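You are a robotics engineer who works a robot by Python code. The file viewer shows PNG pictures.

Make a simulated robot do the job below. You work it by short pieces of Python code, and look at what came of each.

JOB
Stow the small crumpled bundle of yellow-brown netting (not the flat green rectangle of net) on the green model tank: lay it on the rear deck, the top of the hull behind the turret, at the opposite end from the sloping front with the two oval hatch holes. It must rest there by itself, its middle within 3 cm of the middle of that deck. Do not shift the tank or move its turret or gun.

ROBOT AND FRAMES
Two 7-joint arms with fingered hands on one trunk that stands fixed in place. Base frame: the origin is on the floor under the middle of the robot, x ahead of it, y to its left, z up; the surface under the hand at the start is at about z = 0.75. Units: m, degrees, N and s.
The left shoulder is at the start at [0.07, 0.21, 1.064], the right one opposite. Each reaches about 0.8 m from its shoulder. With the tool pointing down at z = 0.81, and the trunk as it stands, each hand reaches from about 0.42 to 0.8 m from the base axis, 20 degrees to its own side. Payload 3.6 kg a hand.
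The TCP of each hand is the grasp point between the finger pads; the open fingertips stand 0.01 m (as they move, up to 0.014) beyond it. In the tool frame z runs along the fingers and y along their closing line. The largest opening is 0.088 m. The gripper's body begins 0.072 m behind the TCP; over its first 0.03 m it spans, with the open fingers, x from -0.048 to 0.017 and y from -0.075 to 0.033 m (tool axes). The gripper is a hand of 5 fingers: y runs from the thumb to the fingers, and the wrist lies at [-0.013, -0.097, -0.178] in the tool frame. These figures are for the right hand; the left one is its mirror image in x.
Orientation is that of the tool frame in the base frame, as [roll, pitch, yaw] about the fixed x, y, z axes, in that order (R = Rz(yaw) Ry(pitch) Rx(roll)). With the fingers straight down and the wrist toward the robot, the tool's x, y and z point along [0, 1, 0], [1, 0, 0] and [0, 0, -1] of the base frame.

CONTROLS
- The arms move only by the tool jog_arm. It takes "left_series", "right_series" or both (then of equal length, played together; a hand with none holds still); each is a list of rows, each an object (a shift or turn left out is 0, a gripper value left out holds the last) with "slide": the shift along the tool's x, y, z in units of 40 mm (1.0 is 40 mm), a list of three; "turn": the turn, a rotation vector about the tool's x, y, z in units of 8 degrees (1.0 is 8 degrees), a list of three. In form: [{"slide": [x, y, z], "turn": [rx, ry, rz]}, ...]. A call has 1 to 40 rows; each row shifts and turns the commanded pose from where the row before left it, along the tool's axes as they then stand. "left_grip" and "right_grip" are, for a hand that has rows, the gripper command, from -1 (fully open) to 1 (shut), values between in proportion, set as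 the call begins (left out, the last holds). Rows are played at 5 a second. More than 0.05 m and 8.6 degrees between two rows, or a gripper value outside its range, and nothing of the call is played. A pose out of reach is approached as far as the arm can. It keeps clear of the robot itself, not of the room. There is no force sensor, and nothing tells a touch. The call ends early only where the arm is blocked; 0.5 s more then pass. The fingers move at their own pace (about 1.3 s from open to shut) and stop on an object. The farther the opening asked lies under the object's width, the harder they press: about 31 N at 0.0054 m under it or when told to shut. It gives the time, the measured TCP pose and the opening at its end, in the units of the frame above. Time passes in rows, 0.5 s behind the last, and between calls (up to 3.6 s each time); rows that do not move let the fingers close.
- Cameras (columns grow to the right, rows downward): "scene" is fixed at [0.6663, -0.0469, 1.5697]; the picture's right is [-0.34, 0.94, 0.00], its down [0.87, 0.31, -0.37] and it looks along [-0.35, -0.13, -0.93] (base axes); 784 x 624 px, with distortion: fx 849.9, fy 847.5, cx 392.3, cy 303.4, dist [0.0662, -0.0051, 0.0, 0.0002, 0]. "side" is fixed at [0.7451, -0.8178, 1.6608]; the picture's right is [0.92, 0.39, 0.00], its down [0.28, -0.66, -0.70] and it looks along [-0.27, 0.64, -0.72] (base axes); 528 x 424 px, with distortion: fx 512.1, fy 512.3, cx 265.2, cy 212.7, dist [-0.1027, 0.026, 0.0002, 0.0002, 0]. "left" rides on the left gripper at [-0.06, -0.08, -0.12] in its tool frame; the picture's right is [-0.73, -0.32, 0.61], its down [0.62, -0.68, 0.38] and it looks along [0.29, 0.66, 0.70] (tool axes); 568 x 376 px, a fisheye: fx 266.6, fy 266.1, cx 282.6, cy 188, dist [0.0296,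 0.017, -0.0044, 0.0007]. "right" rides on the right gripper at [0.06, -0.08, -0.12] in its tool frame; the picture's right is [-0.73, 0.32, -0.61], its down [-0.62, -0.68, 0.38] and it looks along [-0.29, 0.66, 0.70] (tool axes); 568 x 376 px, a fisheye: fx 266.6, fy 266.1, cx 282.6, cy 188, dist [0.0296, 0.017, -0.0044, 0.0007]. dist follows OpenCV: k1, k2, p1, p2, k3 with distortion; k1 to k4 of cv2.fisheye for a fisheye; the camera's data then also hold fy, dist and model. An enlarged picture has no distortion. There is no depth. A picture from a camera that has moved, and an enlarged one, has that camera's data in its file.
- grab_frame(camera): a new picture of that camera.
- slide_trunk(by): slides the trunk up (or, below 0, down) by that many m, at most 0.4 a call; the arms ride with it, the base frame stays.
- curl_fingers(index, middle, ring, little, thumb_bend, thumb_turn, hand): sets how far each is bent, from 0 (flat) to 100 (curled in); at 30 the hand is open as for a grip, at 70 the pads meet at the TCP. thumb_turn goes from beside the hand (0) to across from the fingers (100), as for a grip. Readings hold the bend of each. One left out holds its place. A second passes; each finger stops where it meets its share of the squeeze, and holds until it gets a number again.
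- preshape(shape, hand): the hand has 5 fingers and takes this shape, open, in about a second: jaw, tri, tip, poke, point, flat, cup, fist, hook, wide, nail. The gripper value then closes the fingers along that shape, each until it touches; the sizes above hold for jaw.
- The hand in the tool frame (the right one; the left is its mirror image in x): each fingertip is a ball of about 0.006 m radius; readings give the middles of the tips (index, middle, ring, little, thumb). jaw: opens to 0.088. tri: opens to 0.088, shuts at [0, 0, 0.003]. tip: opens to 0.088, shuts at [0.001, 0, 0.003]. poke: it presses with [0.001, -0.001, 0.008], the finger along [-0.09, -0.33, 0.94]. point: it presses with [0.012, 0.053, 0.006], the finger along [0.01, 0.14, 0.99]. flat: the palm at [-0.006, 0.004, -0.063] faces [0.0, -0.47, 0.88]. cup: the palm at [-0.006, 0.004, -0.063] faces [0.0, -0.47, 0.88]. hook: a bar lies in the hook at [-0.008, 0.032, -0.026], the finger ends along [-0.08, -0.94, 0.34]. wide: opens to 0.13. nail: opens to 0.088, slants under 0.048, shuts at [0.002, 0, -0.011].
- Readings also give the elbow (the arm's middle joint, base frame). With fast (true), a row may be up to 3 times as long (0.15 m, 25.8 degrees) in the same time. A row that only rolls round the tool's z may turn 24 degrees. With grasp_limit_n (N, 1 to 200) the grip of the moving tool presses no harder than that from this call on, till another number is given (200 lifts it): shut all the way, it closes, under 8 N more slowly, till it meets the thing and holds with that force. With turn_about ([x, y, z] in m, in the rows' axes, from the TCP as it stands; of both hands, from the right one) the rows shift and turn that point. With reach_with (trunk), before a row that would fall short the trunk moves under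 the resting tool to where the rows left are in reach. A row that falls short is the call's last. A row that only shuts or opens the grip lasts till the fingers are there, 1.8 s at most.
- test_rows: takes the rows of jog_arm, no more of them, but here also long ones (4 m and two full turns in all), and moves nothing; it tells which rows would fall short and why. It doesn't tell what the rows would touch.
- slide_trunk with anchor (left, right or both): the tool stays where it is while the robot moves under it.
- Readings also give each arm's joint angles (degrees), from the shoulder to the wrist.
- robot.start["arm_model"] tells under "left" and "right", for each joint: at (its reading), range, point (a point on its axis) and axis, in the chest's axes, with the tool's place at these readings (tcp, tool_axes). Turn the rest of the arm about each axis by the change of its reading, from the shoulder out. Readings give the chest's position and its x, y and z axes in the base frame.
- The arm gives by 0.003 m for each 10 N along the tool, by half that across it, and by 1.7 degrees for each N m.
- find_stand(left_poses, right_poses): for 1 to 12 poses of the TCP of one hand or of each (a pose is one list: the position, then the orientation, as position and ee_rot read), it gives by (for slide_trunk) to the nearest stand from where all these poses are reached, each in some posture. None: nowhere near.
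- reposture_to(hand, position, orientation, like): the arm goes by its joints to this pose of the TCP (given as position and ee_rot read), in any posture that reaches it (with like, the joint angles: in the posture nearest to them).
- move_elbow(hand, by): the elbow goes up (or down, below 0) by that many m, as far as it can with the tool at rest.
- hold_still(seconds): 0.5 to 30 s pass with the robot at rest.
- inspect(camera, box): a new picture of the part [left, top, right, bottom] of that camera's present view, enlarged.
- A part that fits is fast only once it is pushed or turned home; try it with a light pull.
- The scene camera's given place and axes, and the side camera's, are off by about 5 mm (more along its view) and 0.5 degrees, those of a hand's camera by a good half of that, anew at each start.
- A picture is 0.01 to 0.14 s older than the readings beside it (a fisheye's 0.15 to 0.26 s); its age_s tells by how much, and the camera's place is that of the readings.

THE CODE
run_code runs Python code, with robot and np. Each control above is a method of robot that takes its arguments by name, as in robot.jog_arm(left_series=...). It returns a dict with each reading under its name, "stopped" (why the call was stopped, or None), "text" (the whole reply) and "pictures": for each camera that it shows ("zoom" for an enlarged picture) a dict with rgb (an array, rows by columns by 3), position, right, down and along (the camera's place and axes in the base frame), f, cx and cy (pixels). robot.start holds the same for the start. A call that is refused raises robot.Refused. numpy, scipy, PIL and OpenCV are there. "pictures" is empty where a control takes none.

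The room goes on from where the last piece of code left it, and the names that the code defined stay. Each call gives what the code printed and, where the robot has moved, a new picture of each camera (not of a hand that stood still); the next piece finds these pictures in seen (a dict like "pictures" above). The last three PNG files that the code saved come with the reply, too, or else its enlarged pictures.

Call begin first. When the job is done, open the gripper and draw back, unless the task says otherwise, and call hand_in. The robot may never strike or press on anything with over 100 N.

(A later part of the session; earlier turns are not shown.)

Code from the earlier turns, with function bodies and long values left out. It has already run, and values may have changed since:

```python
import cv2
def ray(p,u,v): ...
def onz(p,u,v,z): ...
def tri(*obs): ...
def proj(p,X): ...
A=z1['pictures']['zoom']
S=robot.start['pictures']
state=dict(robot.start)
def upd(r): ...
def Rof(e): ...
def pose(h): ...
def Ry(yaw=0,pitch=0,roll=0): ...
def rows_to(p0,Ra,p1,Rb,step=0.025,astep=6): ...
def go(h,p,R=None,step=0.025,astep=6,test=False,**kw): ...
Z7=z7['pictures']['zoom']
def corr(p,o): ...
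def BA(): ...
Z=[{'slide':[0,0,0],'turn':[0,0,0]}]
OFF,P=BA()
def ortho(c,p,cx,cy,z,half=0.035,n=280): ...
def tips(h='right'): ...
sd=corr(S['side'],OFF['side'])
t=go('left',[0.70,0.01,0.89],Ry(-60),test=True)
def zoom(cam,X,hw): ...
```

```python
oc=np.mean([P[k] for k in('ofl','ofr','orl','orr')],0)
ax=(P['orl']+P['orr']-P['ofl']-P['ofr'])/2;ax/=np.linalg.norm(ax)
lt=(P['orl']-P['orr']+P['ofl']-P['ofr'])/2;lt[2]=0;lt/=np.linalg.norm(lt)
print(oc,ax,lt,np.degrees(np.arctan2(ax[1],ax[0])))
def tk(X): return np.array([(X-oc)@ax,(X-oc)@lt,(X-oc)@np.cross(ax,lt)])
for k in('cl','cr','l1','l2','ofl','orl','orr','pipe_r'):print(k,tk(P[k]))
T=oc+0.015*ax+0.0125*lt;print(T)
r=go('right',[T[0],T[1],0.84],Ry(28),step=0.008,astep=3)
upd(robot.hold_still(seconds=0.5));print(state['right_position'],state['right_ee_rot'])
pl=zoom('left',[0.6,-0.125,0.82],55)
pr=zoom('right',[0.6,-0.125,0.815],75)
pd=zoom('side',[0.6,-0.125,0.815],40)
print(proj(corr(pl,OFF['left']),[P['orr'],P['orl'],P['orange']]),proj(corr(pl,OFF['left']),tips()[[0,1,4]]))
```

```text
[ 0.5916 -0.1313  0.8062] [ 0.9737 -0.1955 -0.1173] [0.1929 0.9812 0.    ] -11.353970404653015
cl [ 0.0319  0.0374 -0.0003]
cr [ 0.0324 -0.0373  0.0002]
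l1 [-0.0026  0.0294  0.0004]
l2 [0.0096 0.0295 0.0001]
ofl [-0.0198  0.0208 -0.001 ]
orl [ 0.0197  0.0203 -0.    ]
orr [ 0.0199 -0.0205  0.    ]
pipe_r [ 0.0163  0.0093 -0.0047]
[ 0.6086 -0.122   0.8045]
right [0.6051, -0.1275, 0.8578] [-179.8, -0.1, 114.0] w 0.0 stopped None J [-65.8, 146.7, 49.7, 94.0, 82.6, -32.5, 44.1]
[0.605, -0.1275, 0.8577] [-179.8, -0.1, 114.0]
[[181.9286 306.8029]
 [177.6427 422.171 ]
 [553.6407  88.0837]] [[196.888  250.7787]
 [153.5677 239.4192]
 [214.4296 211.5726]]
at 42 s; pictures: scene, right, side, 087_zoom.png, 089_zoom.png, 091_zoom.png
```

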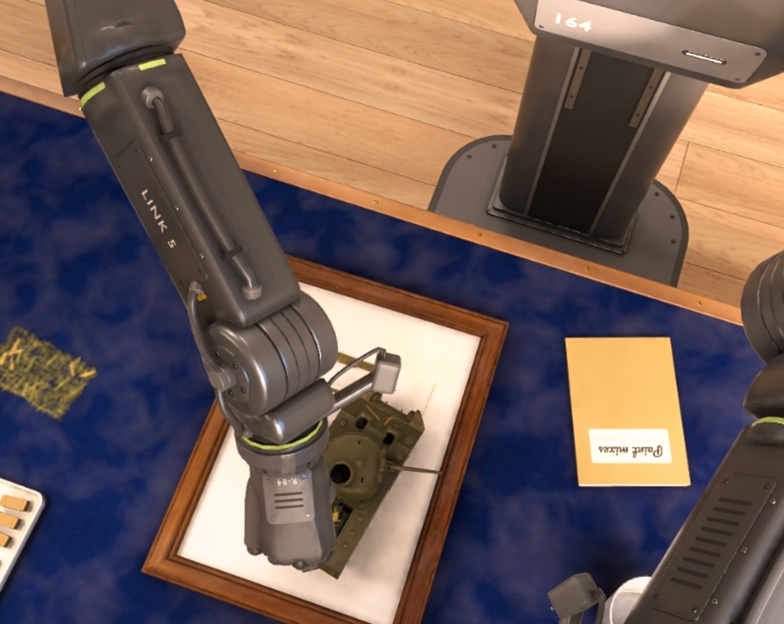

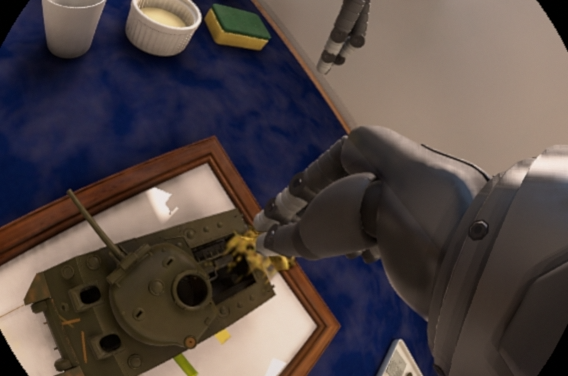

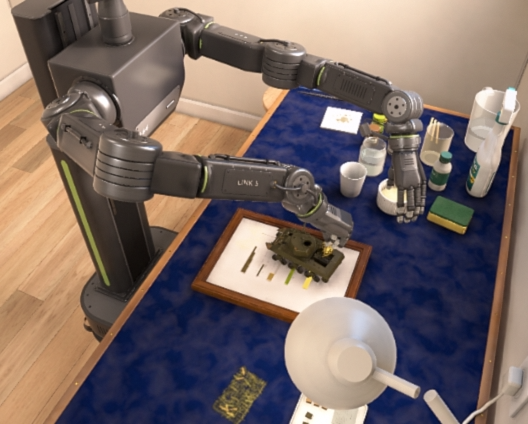

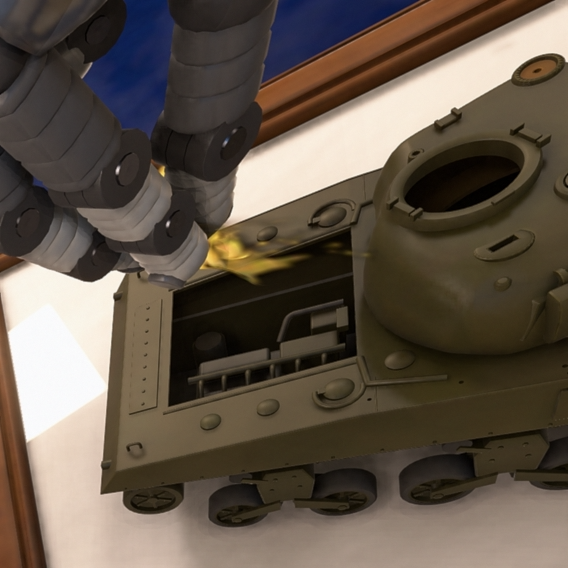

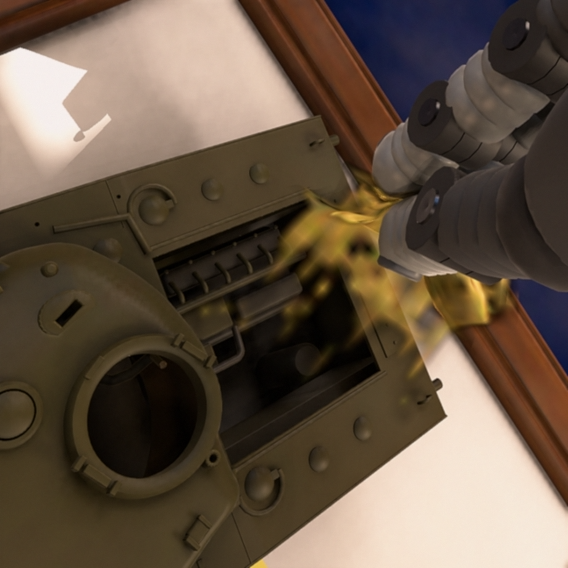

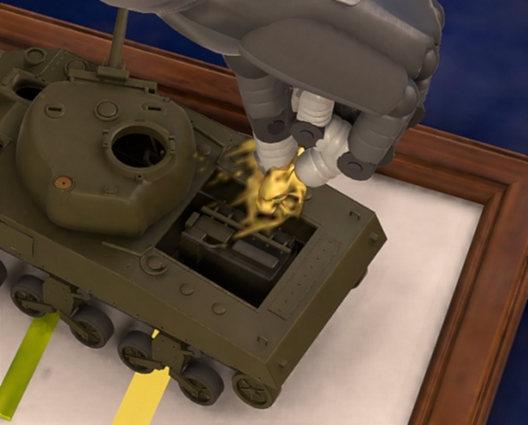

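```python
print(r['text'][:400]); print([l for l in r['text'].split('\n') if 'short' in l or 'row' in l])
print(state['right_elbow'])
r=upd(robot.move_elbow(hand='right',by=-0.08));print(r['text'])
go('right',[T[0],T[1],0.817],Ry(28),step=0.008,astep=3,test=True)
```

```text
t: 41.1
left_position: [0.7017, 0.0084, 0.8896]
left_ee_rot: [-180.0, -0.2, 30.0]
left_width: 0.0874
left_shape: jaw
left_bend: [30.0, 30.0, 30.0, 30.0, 30.0, 97.0]
left_fingertips: [[-0.0051, 0.0493, 0.0024], [0.0089, 0.0501, 0.0032], [0.023, 0.0505, 0.0005], [0.0365, 0.0484, -0.0153], [-0.0005, -0.0497, 0.0007]]
left_joint angles: [88.9, -4.1, -77.5, 14.0, 103.9, -65.1, -47.8]
left_elbow: [0.371
['right hand out of reach, approached as far as the arm can: row 3 (row 3: joint 1, 2 at its end (1 is at the shoulder); short by 0.005 m and 1.0 degrees)']
[0.3206, -0.3605, 1.1586]
t: 42.0
left_position: [0.7017, 0.0084, 0.8896]
left_ee_rot: [-180.0, -0.2, 30.0]
left_width: 0.0874
left_shape: jaw
left_bend: [30.0, 30.0, 30.0, 30.0, 30.0, 97.0]
left_fingertips: [[-0.0051, 0.0493, 0.0024], [0.0089, 0.0501, 0.0032], [0.023, 0.0505, 0.0005], [0.0365, 0.0484, -0.0153], [-0.0005, -0.0497, 0.0007]]
left_joint angles: [88.9, -4.1, -77.5, 14.0, 103.9, -65.1, -47.9]
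left_elbow: [0.3715, 0.1614, 1.0672]
right_position: [0.605, -0.1274, 0.8578]
right_ee_rot: [-179.8, -0.1, 114.0]
right_width: 0.0
right_shape: tri
right_bend: [70.0, 70.0, 100.0, 100.0, 70.0, 100.0]
right_fingertips: [[0.0075, 0.0012, 0.0032], [-0.006, 0.0029, 0.0052], [-0.0219, -0.0054, -0.0534], [-0.0313, -0.0048, -0.0579], [-0.0003, -0.0079, 0.0045]]
right_joint angles: [-65.8, 146.7, 49.7, 94.0, 82.6, -32.5, 44.2]
right_elbow: [0.3206, -0.3605, 1.1586]
right hand out of reach, approached as far as the arm can: row 1
trunk travel left (down, up): [-0.6, 0.34]
chest position: [0.0036, -0.0021, 1.0643]
chest axes: [[1.0, 0.0, -0.0038], [0.0, 1.0, 0.0007], [0.0038, -0.0007, 1.0]]
right hand would fall short: row 1, 2, 3, 4, 5, 6 (row 1: joint 1, 2 at its end (1 is at the shoulder); short by 0.005 m and 0.0 degrees; another posture of the arm reaches the last pose; with reach_with the robot looks for a place from which the rows are in reach)
right fingertips at the last pose, as now bent (base frame): [[0.607, -0.114, 0.814], [0.615, -0.126, 0.812], [0.615, -0.143, 0.871], [0.62, -0.151, 0.875], [0.603, -0.126, 0.813]]
at 42 s; pictures: scene, side
```

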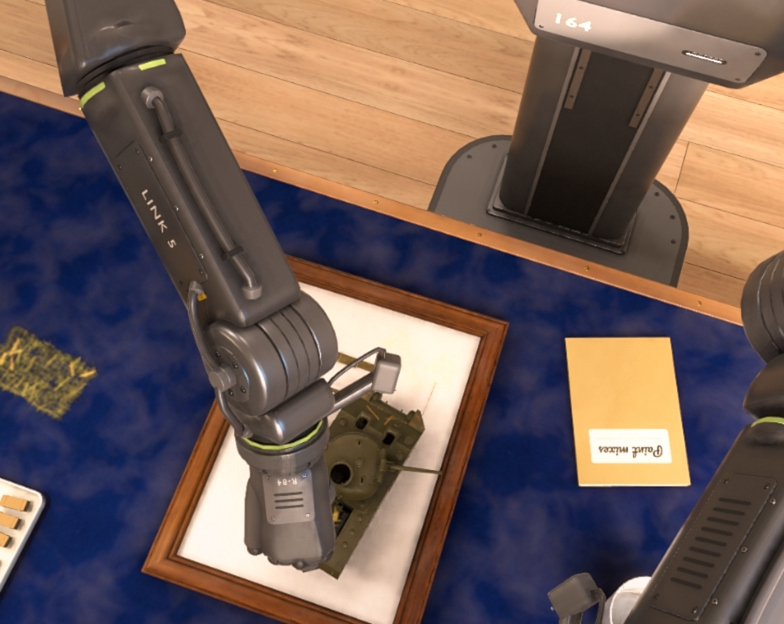

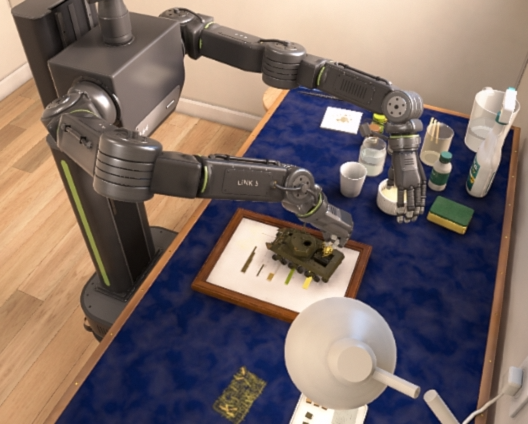

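```python
r=go('right',[0.605,-0.1275,0.89],Ry(24),step=0.008,astep=3)
r=upd(robot.slide_trunk(by=-0.11,anchor='both'));print(r['text'])
go('right',[T[0],T[1],0.815],Ry(28),step=0.008,astep=3,test=True)
```

```text
right [0.6053, -0.1266, 0.8882] [179.9, 0.3, 113.9] w 0.0 stopped None J [-62.4, 146.0, 50.8, 95.0, 86.0, -35.1, 41.8]
t: 44.3
left_position: [0.7016, 0.0084, 0.8897]
left_ee_rot: [-179.9, -0.1, 29.9]
left_width: 0.0874
left_shape: jaw
left_bend: [30.0, 30.0, 30.0, 30.0, 30.0, 97.0]
left_fingertips: [[-0.0051, 0.0493, 0.0024], [0.0089, 0.0501, 0.0032], [0.023, 0.0505, 0.0005], [0.0365, 0.0484, -0.0153], [-0.0005, -0.0497, 0.0007]]
left_joint angles: [88.9, -4.0, -77.4, 14.2, 103.8, -65.1, -47.7]
left_elbow: [0.375, 0.1607, 1.0631]
left hand out of reach, approached as far as the arm can: row 1
right_position: [0.6052, -0.1266, 0.8882]
right_ee_rot: [179.9, 0.3, 113.9]
right_width: 0.0
right_shape: tri
right_bend: [70.0, 70.0, 100.0, 100.0, 70.0, 100.0]
right_fingertips: [[0.0075, 0.0012, 0.0032], [-0.006, 0.0029, 0.0052], [-0.0219, -0.0054, -0.0534], [-0.0313, -0.0048, -0.0579], [-0.0003, -0.0079, 0.0045]]
right_joint angles: [-62.4, 146.0, 50.8, 95.0, 86.0, -35.2, 41.7]
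right_elbow: [0.3152, -0.362, 1.1708]
trunk travel left (down, up): [-0.6, 0.34]
chest position: [0.0036, -0.0021, 1.0643]
chest axes: [[1.0, 0.0, -0.0038], [0.0, 1.0, 0.0008], [0.0038, -0.0008, 1.0]]
right hand would fall short: row 5, 6, 7, 9, 10 (row 5: joint 1, 2 at its end (1 is at the shoulder); short by 0.007 m and 0.0 degrees; another posture of the arm reaches the last pose; with reach_with the robot looks for a place from which the rows are in reach)
right fingertips at the last pose, as now bent (base frame): [[0.605, -0.115, 0.813], [0.613, -0.126, 0.811], [0.613, -0.143, 0.87], [0.618, -0.152, 0.874], [0.6, -0.126, 0.812]]
at 44 s; pictures: scene, right, side
```

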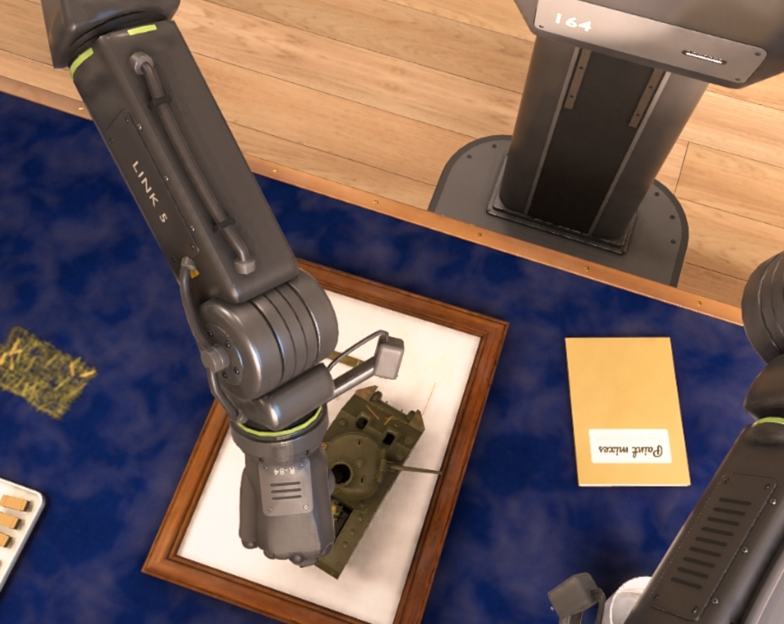

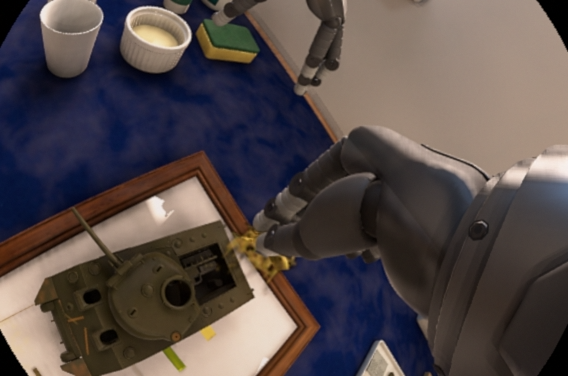

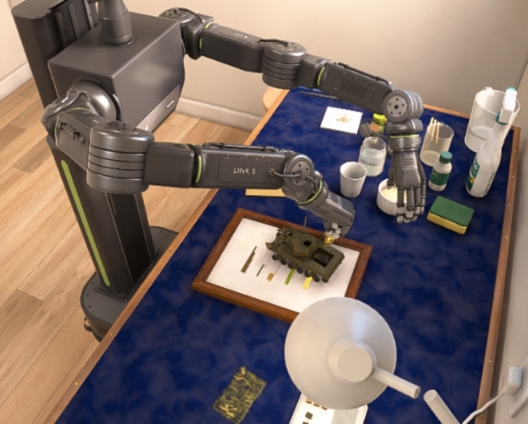

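```python
t=go('left',[0.665,0.035,0.905],Ry(-50),test=True)
go('left',[0.665,0.035,0.905],Ry(-50),step=0.012,astep=3)
r=upd(robot.slide_trunk(by=-0.11,anchor='both'));print(r['text'])
go('right',[T[0],T[1],0.815],Ry(28),step=0.008,astep=3,test=True)
```

```text
every row is in reach
left fingertips at the last pose, as now bent (base frame): [[0.689, -0.006, 0.903], [0.7, 0.003, 0.902], [0.711, 0.012, 0.905], [0.72, 0.022, 0.921], [0.629, 0.073, 0.904]]
left [0.663, 0.0359, 0.9039] [179.6, 0.2, 40.3] w 0.0874 stopped None J [91.0, 20.3, -88.3, 61.6, 96.2, -55.3, -10.3]
t: 48.6
left_position: [0.6628, 0.035, 0.9055]
left_ee_rot: [179.9, 0.2, 40.1]
left_width: 0.0874
left_shape: jaw
left_bend: [30.0, 30.0, 30.0, 30.0, 30.0, 97.0]
left_fingertips: [[-0.0051, 0.0493, 0.0024], [0.0089, 0.0501, 0.0032], [0.023, 0.0505, 0.0005], [0.0365, 0.0484, -0.0153], [-0.0005, -0.0497, 0.0007]]
left_joint angles: [101.6, 17.0, -85.4, 54.4, 102.1, -66.4, -12.2]
left_elbow: [0.3659, 0.2728, 1.0159]
right_position: [0.6054, -0.1274, 0.8901]
right_ee_rot: [179.8, 0.3, 113.9]
right_width: 0.0
right_shape: tri
right_bend: [70.0, 70.0, 100.0, 100.0, 70.0, 100.0]
right_fingertips: [[0.0075, 0.0012, 0.0032], [-0.006, 0.0029, 0.0052], [-0.0219, -0.0054, -0.0534], [-0.0313, -0.0048, -0.0579], [-0.0003, -0.0079, 0.0045]]
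right_joint angles: [-54.3, 144.9, 58.8, 90.7, 100.8, -48.0, 29.4]
right_elbow: [0.2931, -0.3667, 1.0961]
trunk travel left (down, up): [-0.49, 0.45]
chest position: [0.0026, -0.0003, 0.954]
chest axes: [[1.0, 0.0, -0.0037], [0.0, 1.0, 0.0004], [0.0037, -0.0004, 1.0]]
every row is in reach
right fingertips at the last pose, as now bent (base frame): [[0.604, -0.114, 0.811], [0.613, -0.125, 0.809], [0.613, -0.142, 0.868], [0.617, -0.151, 0.872], [0.6, -0.125, 0.81]]
at 49 s; pictures: scene, left, side
```

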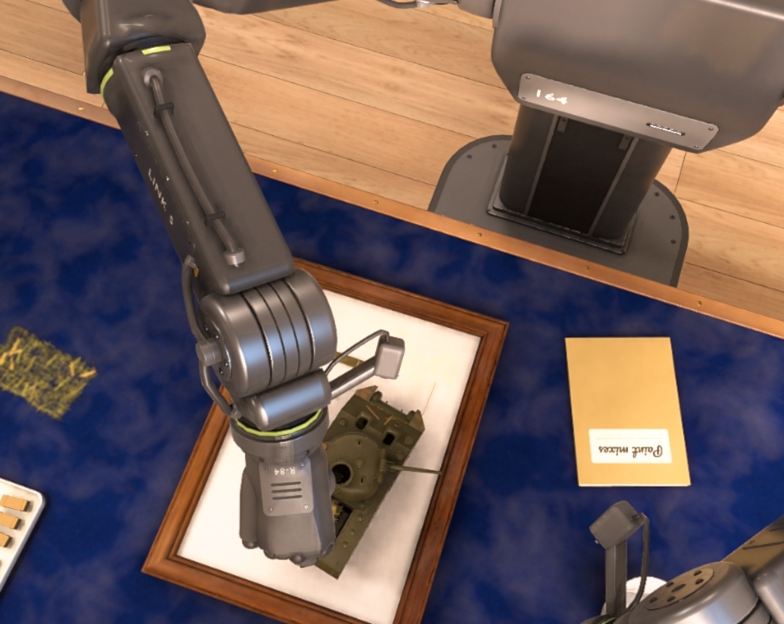

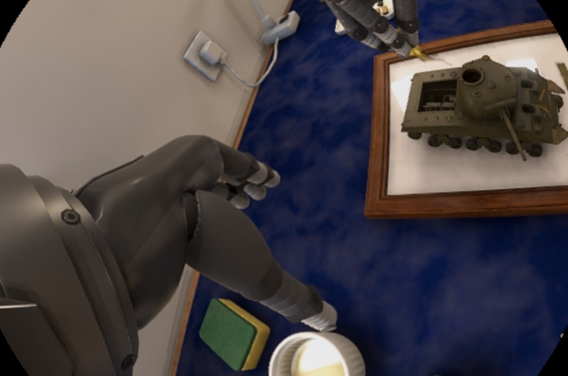

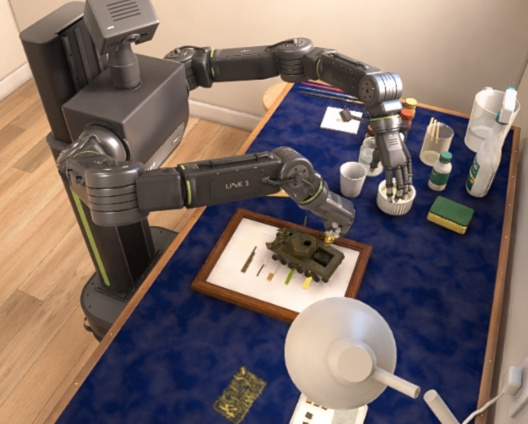

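```python
r=go('right',[T[0],T[1],0.835],Ry(28),step=0.008,astep=3)
upd(robot.hold_still(seconds=0.5));print(state['right_position'],state['right_ee_rot'])
pl=zoom('left',[0.6,-0.125,0.82],48)
pr=zoom('right',[0.6,-0.125,0.815],75)
pd=zoom('side',[0.6,-0.125,0.815],40)
for c,p in(('left',pl),('right',pr),('side',pd)):
    print(c,proj(corr(p,OFF[c]),[P['orr'],P['orl'],P['ofl']]).round().tolist(),proj(corr(p,OFF[c]),tips()[[0,1,4]]).round().tolist())
```

```text
right [0.6079, -0.1215, 0.8349] [-180.0, -0.2, 118.1] w 0.0 stopped None J [-60.2, 145.2, 57.0, 91.1, 98.4, -41.3, 26.9]
[0.6082, -0.1212, 0.8346] [-180.0, -0.2, 118.1]
left [[218.0, 281.0], [178.0, 418.0], [373.0, 397.0]] [[197.0, 339.0], [162.0, 316.0], [222.0, 297.0]]
right [[374.0, 387.0], [303.0, 190.0], [132.0, 241.0]] [[346.0, 166.0], [398.0, 204.0], [356.0, 236.0]]
side [[259.0, 309.0], [318.0, 227.0], [215.0, 168.0]] [[300.0, 162.0], [313.0, 197.0], [277.0, 185.0]]
at 51 s; pictures: scene, right, side, 108_zoom.png, 110_zoom.png, 112_zoom.png
```

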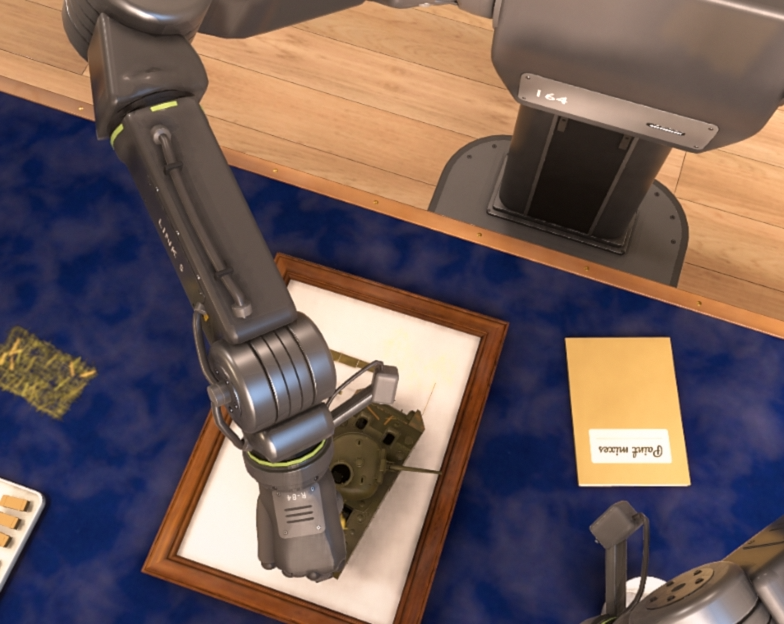

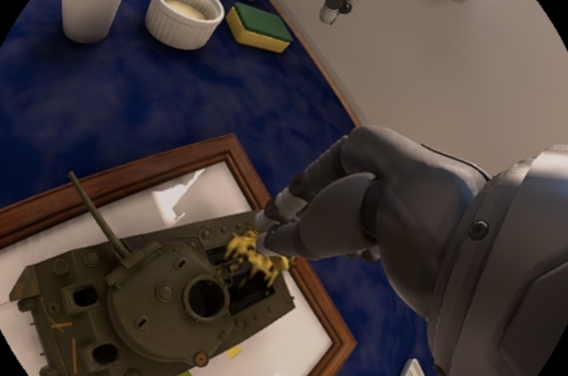

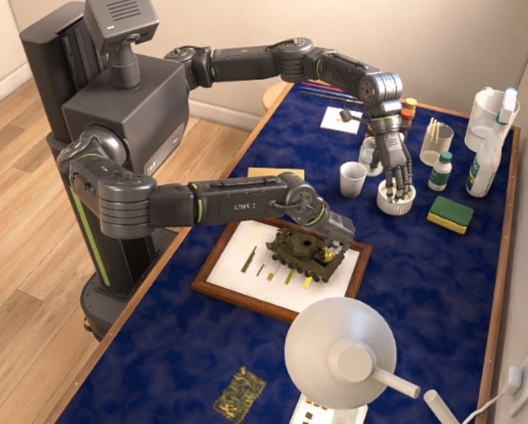

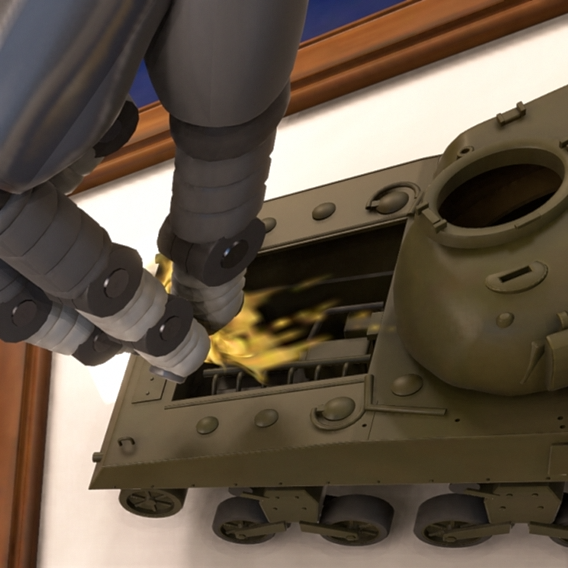

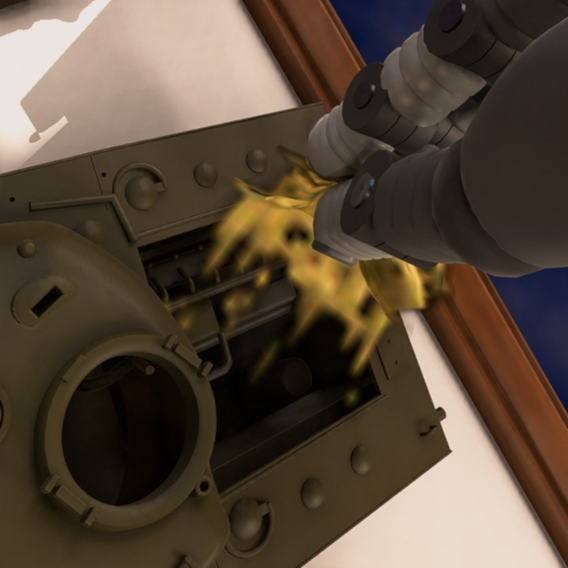

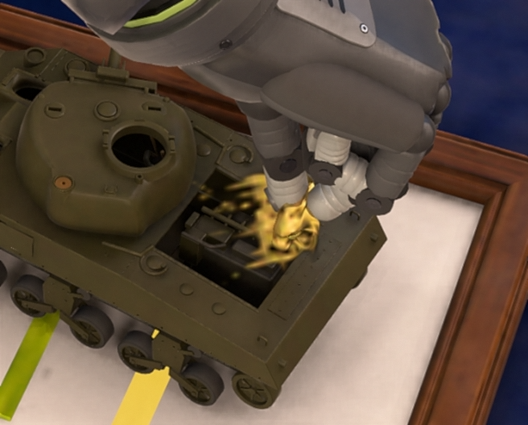

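```python
qr,qd,ql=corr(pr,OFF['right']),corr(pd,OFF['side']),corr(pl,OFF['left'])
p,R=pose('right')
for k,obs in {'s1':[(qr,352,397),(qd,234,277)],'s2':[(qr,186,321),(qd,203,193)],'bnl':[(qr,235,180),(ql,264,384)],'spikeL':[(qr,205,277),(qd,226,188)],'spikeR':[(qr,354,373),(qd,248,266)],'endR':[(qr,444,296),(qd,313,250)]}.items():
    X,e=tri(*obs);print(k,X,e,'tool',R.T@(X-p),'tank',tk(X))
print([tk(t) for t in tips()[[0,1,4]]])
```

```text
s1 [ 0.5969 -0.1515  0.8114] [0.0001, 0.0001] tool [-0.0215 -0.0242  0.0231] tank [ 0.0085 -0.0187  0.0062]
s2 [ 0.5764 -0.1227  0.812 ] [0.0005, 0.0005] tool [ 0.0136 -0.0288  0.0227] tank [-0.0171  0.0055  0.0037]
bnl [ 0.594  -0.1071  0.8185] [0.0011, 0.0011] tool [ 0.0191 -0.0059  0.0161] tank [-0.0038  0.0242  0.0119]
spikeL [ 0.5828 -0.1183  0.8124] [0.0005, 0.0005] tool [ 0.0145 -0.021   0.0222] tank [-0.0118  0.0111  0.0048]
spikeR [ 0.5994 -0.1475  0.8131] [0.0008, 0.0008] tool [-0.0191 -0.0201  0.0214] tank [ 0.01   -0.0144  0.0081]
endR [ 0.6181 -0.1439  0.8249] [0.0018, 0.0018] tool [-0.0247 -0.002   0.0097] tank [ 0.0261 -0.0072  0.0218]
[array([0.0075, 0.0197, 0.0262]), array([0.0175, 0.0103, 0.0254]), array([0.0055, 0.0079, 0.0247])]
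at 51 s; pictures: none, as the robot has not moved
```

```python
T2=oc+0.019*ax+0.017*lt;print(T2)
r=go('right',[T2[0],T2[1],0.8185],Ry(28),step=0.003,astep=3)
upd(robot.hold_still(seconds=0.5));print(state['right_position'],state['right_ee_rot'],[l for l in r['text'].split('\n') if 'reach' in l])
print([tk(t) for t in tips()[[0,1,4]]])
pl=zoom('left',[0.6,-0.125,0.815],48)
pr=zoom('right',[0.6,-0.125,0.81],75)
pd=zoom('side',[0.6,-0.125,0.815],40)
```

```text
[ 0.6133 -0.1183  0.804 ]
right [0.6136, -0.1187, 0.8188] [-179.9, -0.1, 118.0] w 0.0 stopped None J [-61.7, 146.4, 56.1, 90.2, 97.1, -39.6, 27.8]
[0.6136, -0.1187, 0.8189] [-179.9, 0.2, 118.1] []
[array([0.0141, 0.0232, 0.0112]), array([0.0241, 0.0138, 0.0104]), array([0.0122, 0.0114, 0.0097])]
at 54 s; pictures: scene, right, side, 117_zoom.png, 119_zoom.png, 121_zoom.png
```

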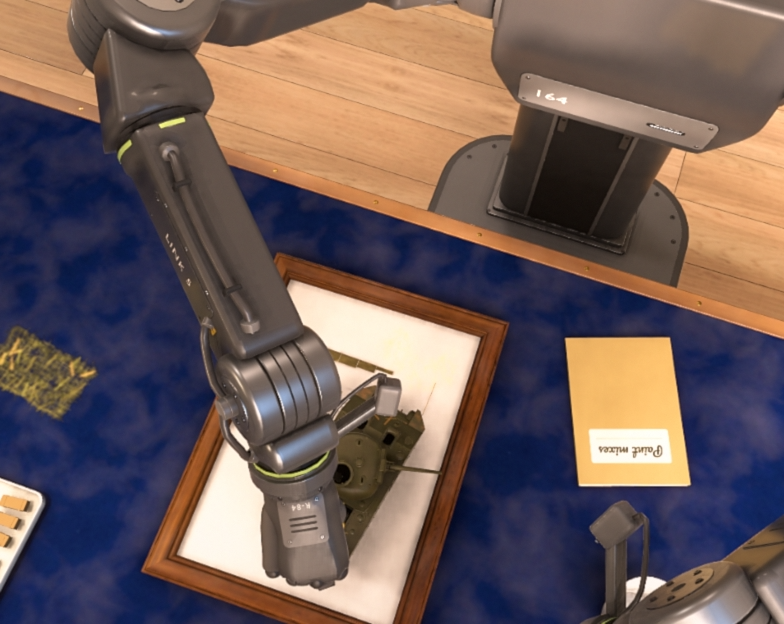

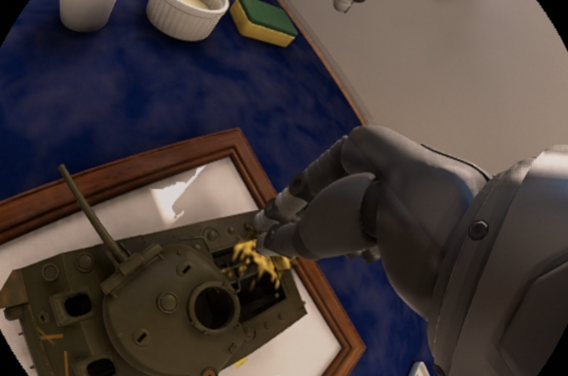

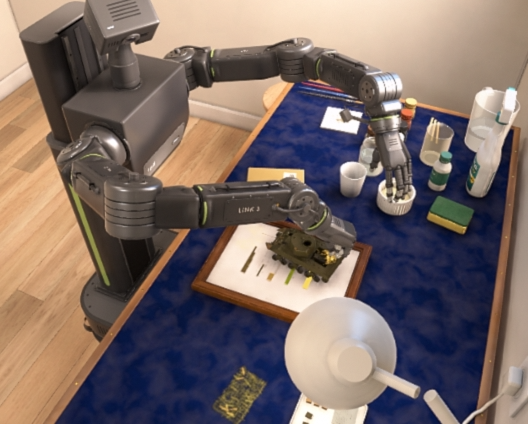

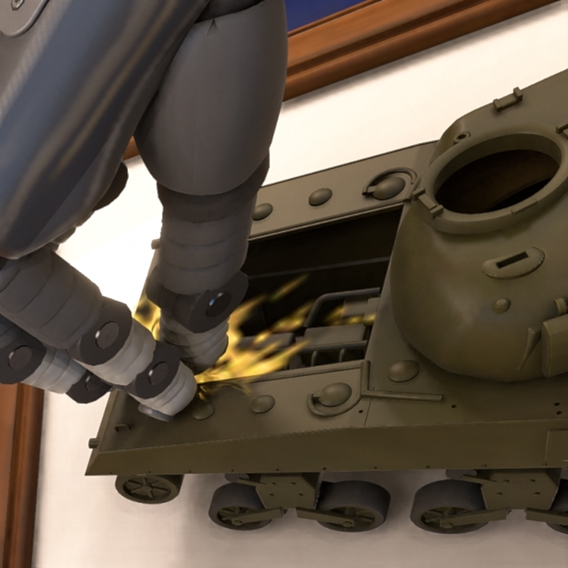

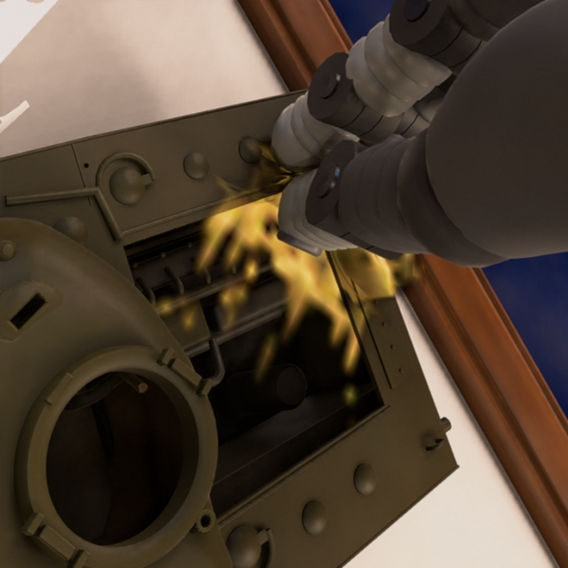

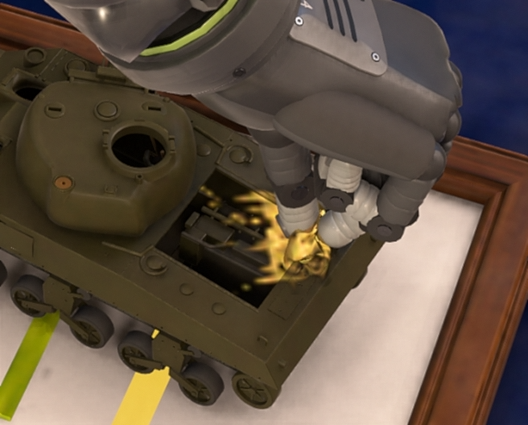

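```python
qr,qd,ql=corr(pr,OFF['right']),corr(pd,OFF['side']),corr(pl,OFF['left'])
p,R=pose('right')
for k,obs in {'s1':[(qr,351,395),(qd,246,288)],'s2':[(qr,165,307),(qd,203,190),(ql,371,317)],'bnl':[(qr,216,178),(ql,251,393)],'spikeL':[(qr,201,266),(qd,232,196)],'spikeR':[(qr,349,372),(qd,256,281)],'endR':[(qr,413,283),(qd,323,275)]}.items():
    X,e=tri(*obs);print(k,X,e,'tool',R.T@(X-p),'tank',tk(X))
```

```text
s1 [ 0.6001 -0.1504  0.8055] [0.0009, 0.0009] tool [-0.0216 -0.0268  0.0135] tank [ 0.0122 -0.0171  0.0007]
s2 [ 0.5754 -0.1203  0.8111] [0.0014, 0.0007, 0.0011] tool [ 0.0166 -0.0344  0.0078] tank [-0.0184  0.0077  0.0027]
bnl [ 0.5962 -0.1078  0.809 ] [0.0022, 0.0022] tool [ 0.0178 -0.0101  0.0099] tank [-0.0004  0.024   0.0027]
spikeL [ 0.5848 -0.1173  0.8081] [0.0006, 0.0006] tool [ 0.0148 -0.0247  0.0108] tank [-0.0095  0.0124  0.0008]
spikeR [ 0.6021 -0.147   0.8058] [0.0012, 0.0012] tool [-0.0195 -0.0234  0.0132] tank [ 0.0134 -0.0134  0.0011]
endR [ 0.6217 -0.1409  0.8102] [0.002, 0.002] tool [-0.0234 -0.0033  0.0088] tank [ 0.0308 -0.0036  0.0076]
at 54 s; pictures: none, as the robot has not moved
```

```python
for g in [0.75,0.5,0.25]:
    r=upd(robot.jog_arm(right_series=Z*3,right_grip=g));print(g,r['right_width'],r['right_position'],[tk(t).round(4).tolist() for t in tips()[[0,1,4]]])
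upd(robot.hold_still(seconds=0.5))
pl=zoom('left',[0.6,-0.125,0.815],48)
pr=zoom('right',[0.6,-0.125,0.81],75)
pd=zoom('side',[0.6,-0.125,0.815],40)
```

```text
0.75 0.0121 [0.6136, -0.1186, 0.8189] [[0.022, 0.0294, 0.0115], [0.0312, 0.0196, 0.0138], [0.0087, 0.0088, 0.0123]]
0.5 0.022 [0.6136, -0.1186, 0.8188] [[0.0268, 0.0331, 0.013], [0.0352, 0.0226, 0.0142], [0.0053, 0.006, 0.0114]]
0.25 0.0326 [0.6136, -0.1186, 0.8189] [[0.0307, 0.036, 0.0133], [0.0396, 0.0252, 0.0149], [-0.0, 0.0019, 0.0105]]
at 57 s; pictures: scene, right, side, 128_zoom.png, 130_zoom.png, 132_zoom.png
```

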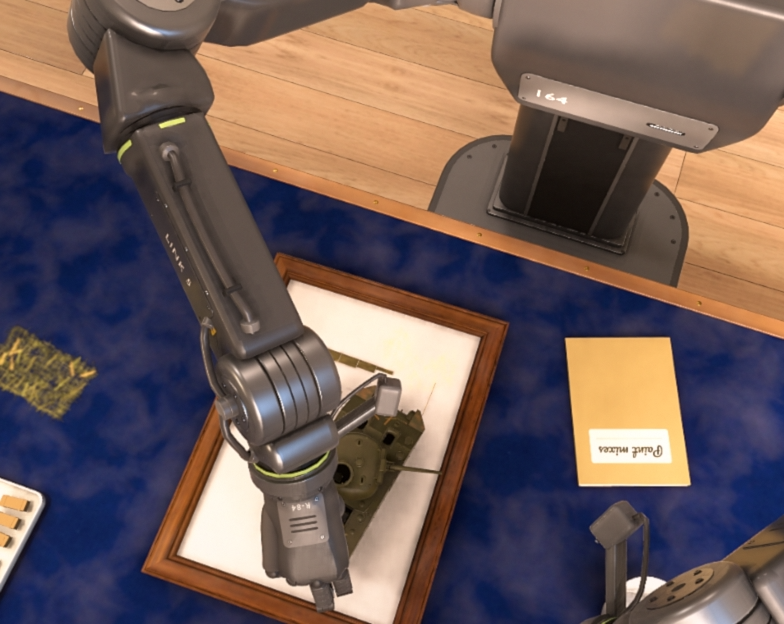

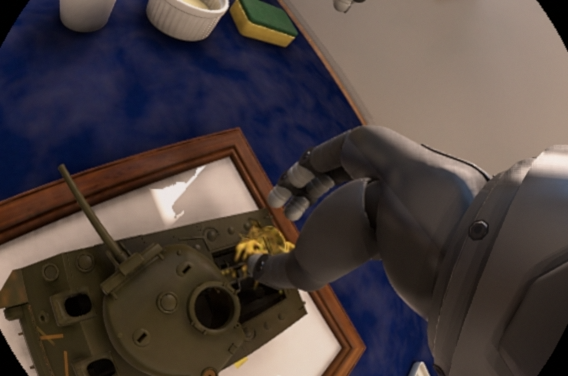

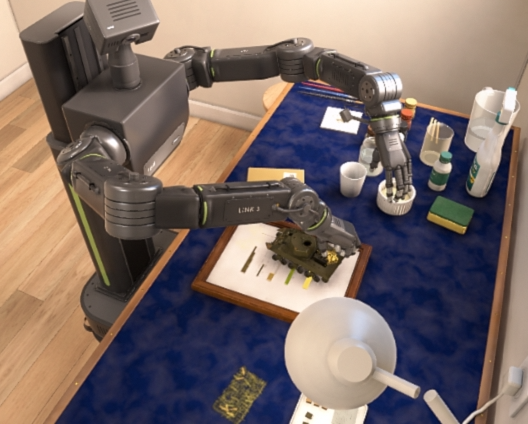

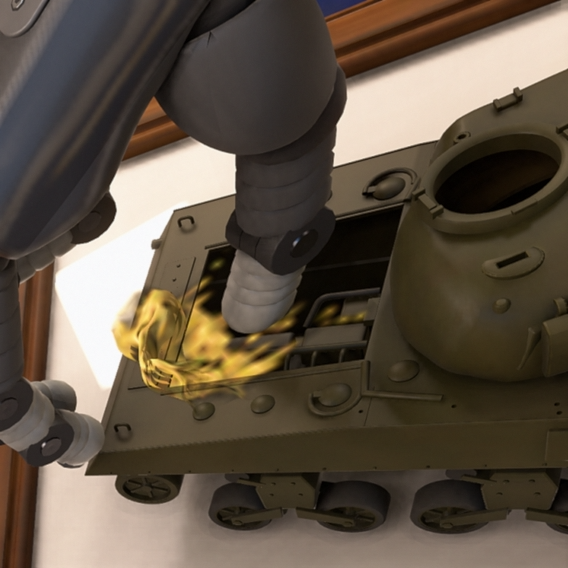

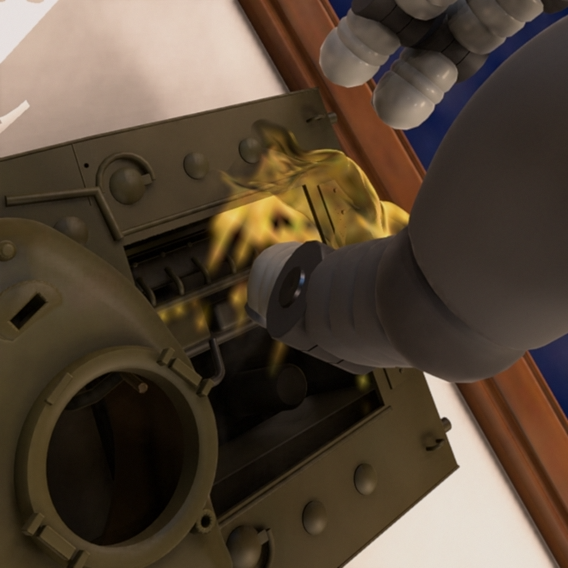

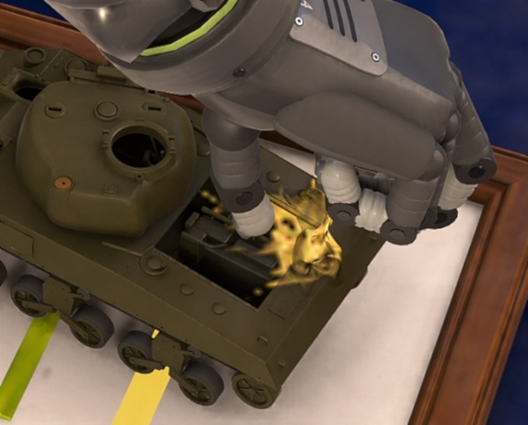

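```python
p,R=pose('right')
r=go('right',[p[0],p[1],0.85],Ry(28),step=0.004)
r=go('right',[p[0],p[1],0.89],Ry(28),step=0.012)
r=go('right',[0.62,-0.22,0.90],Ry(20),step=0.02)
upd(robot.hold_still(seconds=2))
pl=zoom('left',[0.6,-0.125,0.815],48)
ps=robot.inspect(camera="scene",box=[275,470,375,570])['pictures']['zoom']
pd=zoom('side',[0.6,-0.125,0.815],40)
```

```text
right [0.6135, -0.1187, 0.8483] [-180.0, -0.3, 118.2] w 0.0326 stopped None J [-59.4, 145.8, 58.0, 89.3, 100.9, -43.1, 24.8]
right [0.6117, -0.1178, 0.8903] [-179.8, 0.1, 117.8] w 0.0328 stopped None J [-56.3, 146.6, 60.1, 86.7, 104.9, -47.9, 22.3]
right [0.6186, -0.2203, 0.9026] [179.8, 0.2, 110.2] w 0.0328 stopped None J [-54.2, 135.9, 58.8, 85.6, 104.2, -51.6, 17.9]
at 64 s; pictures: scene, right, side, 139_zoom.png, 140_zoom.png, 142_zoom.png
```

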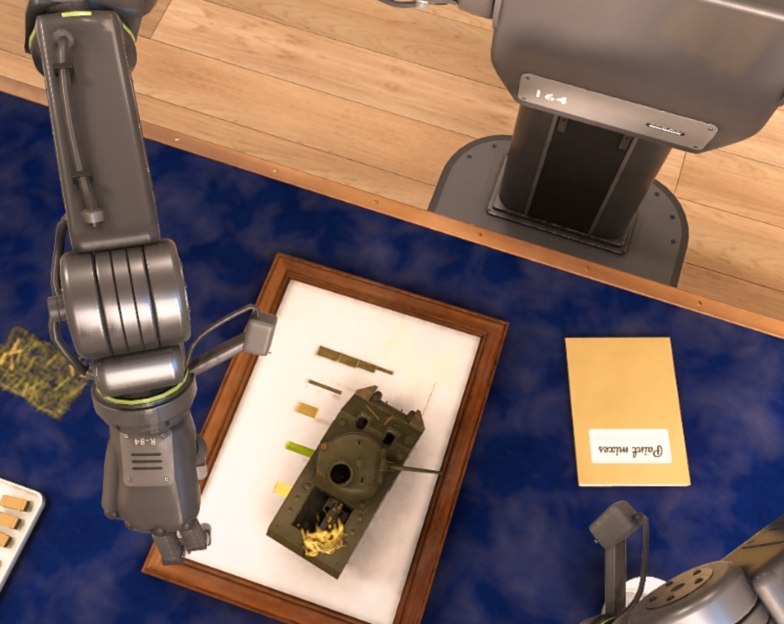

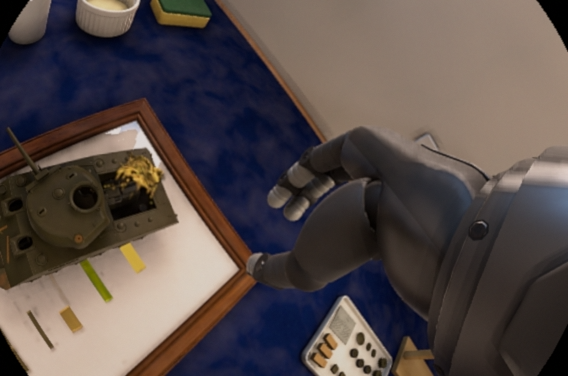

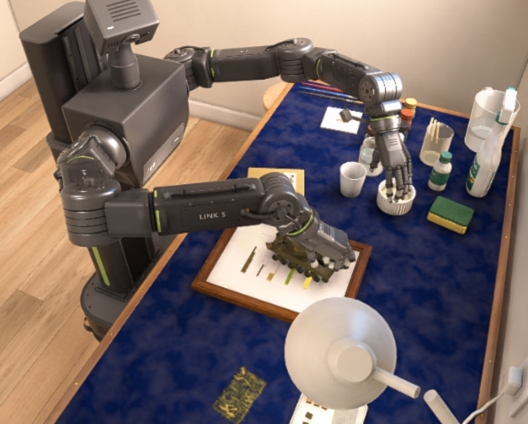

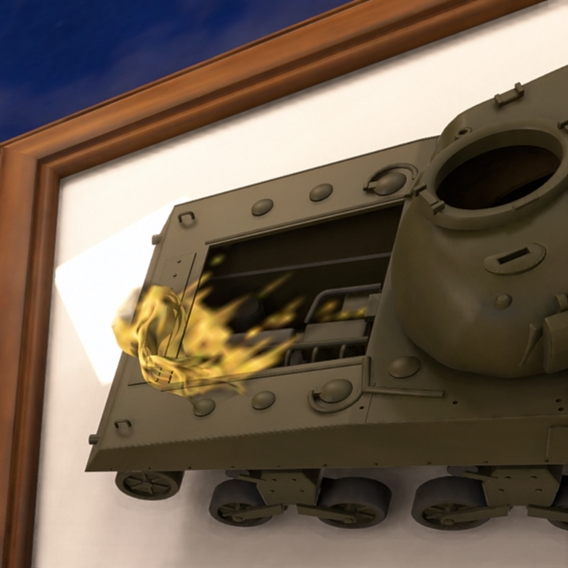

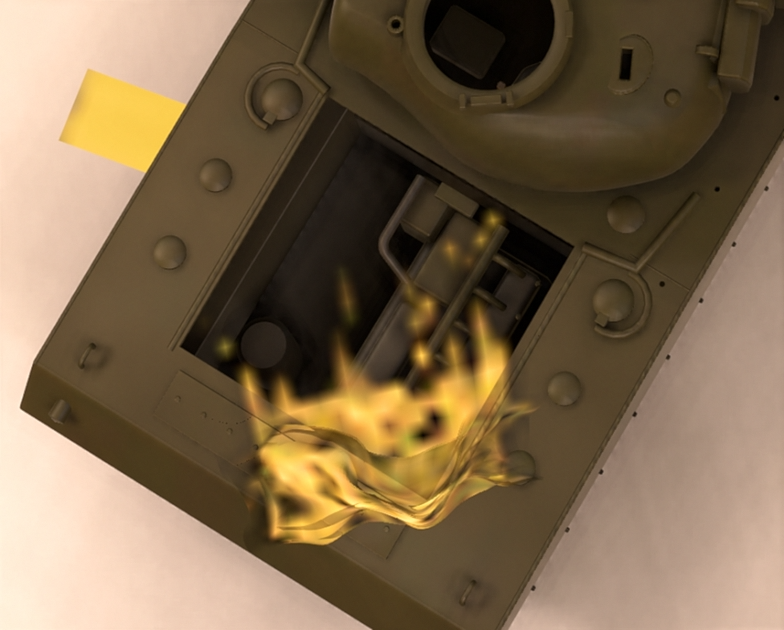

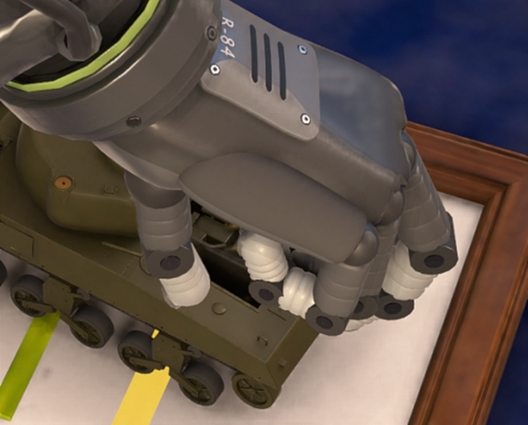

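```python
pr=zoom('right',[0.6,-0.125,0.81],50)
qs=corr(ps,OFF['scene'])
im=ps['rgb'].astype(int);im0=Z7['rgb'].astype(int)
m=((im[...,0]-im0[...,0])>35)&((im[...,1]-im0[...,1])>25)
vs,us=np.nonzero(m);print(m.sum(),us.mean(),vs.mean())
mid=(P['ofl']+P['ofr']+P['cl']+P['cr'])/4;print('deck middle',mid,tk(mid))
for nm,(u,v) in {'mask centroid':(us.mean(),vs.mean()),'bbox':((us.min()+us.max())/2,(vs.min()+vs.max())/2),'thick part':(380,470)}.items():
    X=onz(qs,u,v,0.809);print(nm,X,tk(X),'to deck middle',np.linalg.norm((X-mid)[:2]),'to bay middle',np.linalg.norm((X-oc)[:2]))
A2=robot.inspect(camera="scene",box=[250,370,450,590])['pictures']['zoom']
g0=cv2.cvtColor(A['rgb'],cv2.COLOR_RGB2GRAY);g1=cv2.cvtColor(A2['rgb'],cv2.COLOR_RGB2GRAY)
for nm,(u,v) in {'gun':(640,295),'orange':(317,219),'front':(590,150),'rear':(170,465)}.items():
    t=g0[v-20:v+20,u-20:u+20];s=cv2.matchTemplate(g1[v-30:v+30,u-30:u+30],t,cv2.TM_CCOEFF_NORMED);print(nm,np.array(np.unravel_index(s.argmax(),s.shape))-10,s.max())
```

```text
35847 382.4566351438056 430.1361341255893
deck middle [ 0.5976 -0.1324  0.8055] [ 0.0062  0.0001 -0.    ]
mask centroid [ 0.6087 -0.1237  0.809 ] [0.0148 0.0108 0.0045] to deck middle 0.014107610689065754 to bay middle 0.018704494072578456
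bbox [ 0.6023 -0.1275  0.809 ] [0.0094 0.0058 0.0039] to deck middle 0.0068825398306617235 to bay middle 0.011440660147943767
thick part [ 0.6138 -0.1221  0.809 ] [0.0195 0.0133 0.0051] to deck middle 0.01922537580952818 to bay middle 0.02404977404976083
gun [0 0] 0.99748033
orange [0 0] 0.99785596
front [0 0] 0.99874276
rear [0 0] 0.99910146
at 64 s; pictures: 145_zoom.png, 146_zoom.png
```

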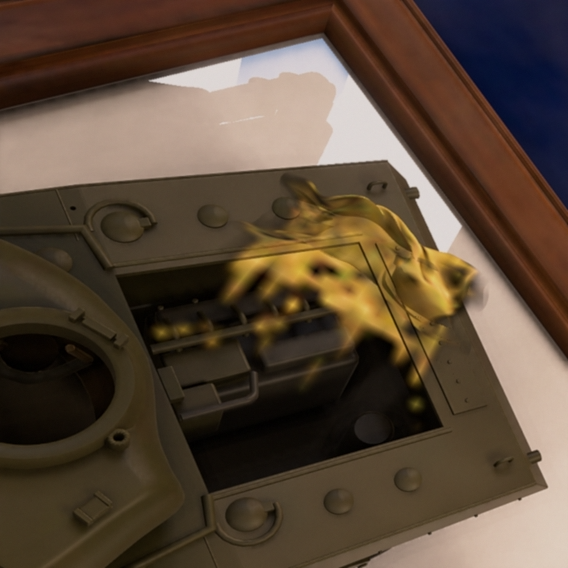

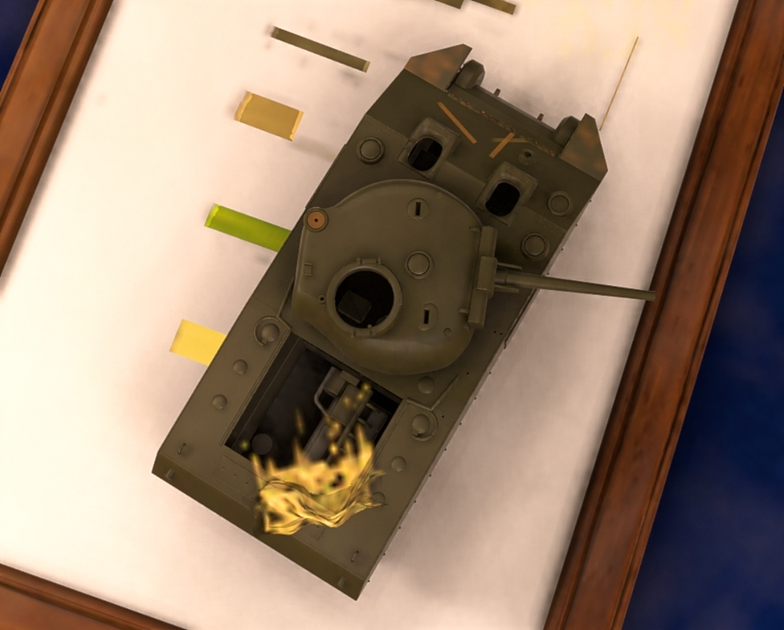

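```python
r=go('right',[0.52,-0.29,0.96],Ry(5),step=0.02,right_grip=-1)
t=go('left',[0.60,0.08,0.96],Ry(-25),test=True)
if 'every row is in reach' in t['text']: go('left',[0.60,0.08,0.96],Ry(-25),step=0.015,astep=4)
upd(robot.hold_still(seconds=15))
ps2=robot.inspect(camera="scene",box=[275,470,375,570])['pictures']['zoom']
im=ps2['rgb'].astype(int)
m=((im[...,0]-im0[...,0])>35)&((im[...,1]-im0[...,1])>25)&(im[...,2]<0.75*im[...,1])
vs,us=np.nonzero(m);X=onz(qs,us.mean(),vs.mean(),0.809);print(m.sum(),us.mean(),vs.mean(),np.linalg.norm((X-mid)[:2]),state['right_width'])
pd=zoom('side',[0.59,-0.125,0.815],50)
```

```text
right [0.523, -0.2909, 0.9561] [-179.9, -0.3, 95.0] w 0.0844 stopped None J [-33.6, 119.9, 52.4, 104.9, 96.9, -65.7, 35.8]
every row is in reach
left fingertips at the last pose, as now bent (base frame): [[0.641, 0.056, 0.957], [0.648, 0.069, 0.956], [0.654, 0.081, 0.959], [0.658, 0.094, 0.975], [0.554, 0.103, 0.958]]
left [0.5977, 0.0822, 0.9602] [179.7, 0.0, 65.2] w 0.0874 stopped None J [114.1, 31.7, -92.1, 83.8, 91.0, -69.9, 30.4]
36482 383.3754728359191 430.0704456992489 0.014141023045816527 0.0844
at 83 s; pictures: scene, right, left, side, 151_zoom.png, 153_zoom.png
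```

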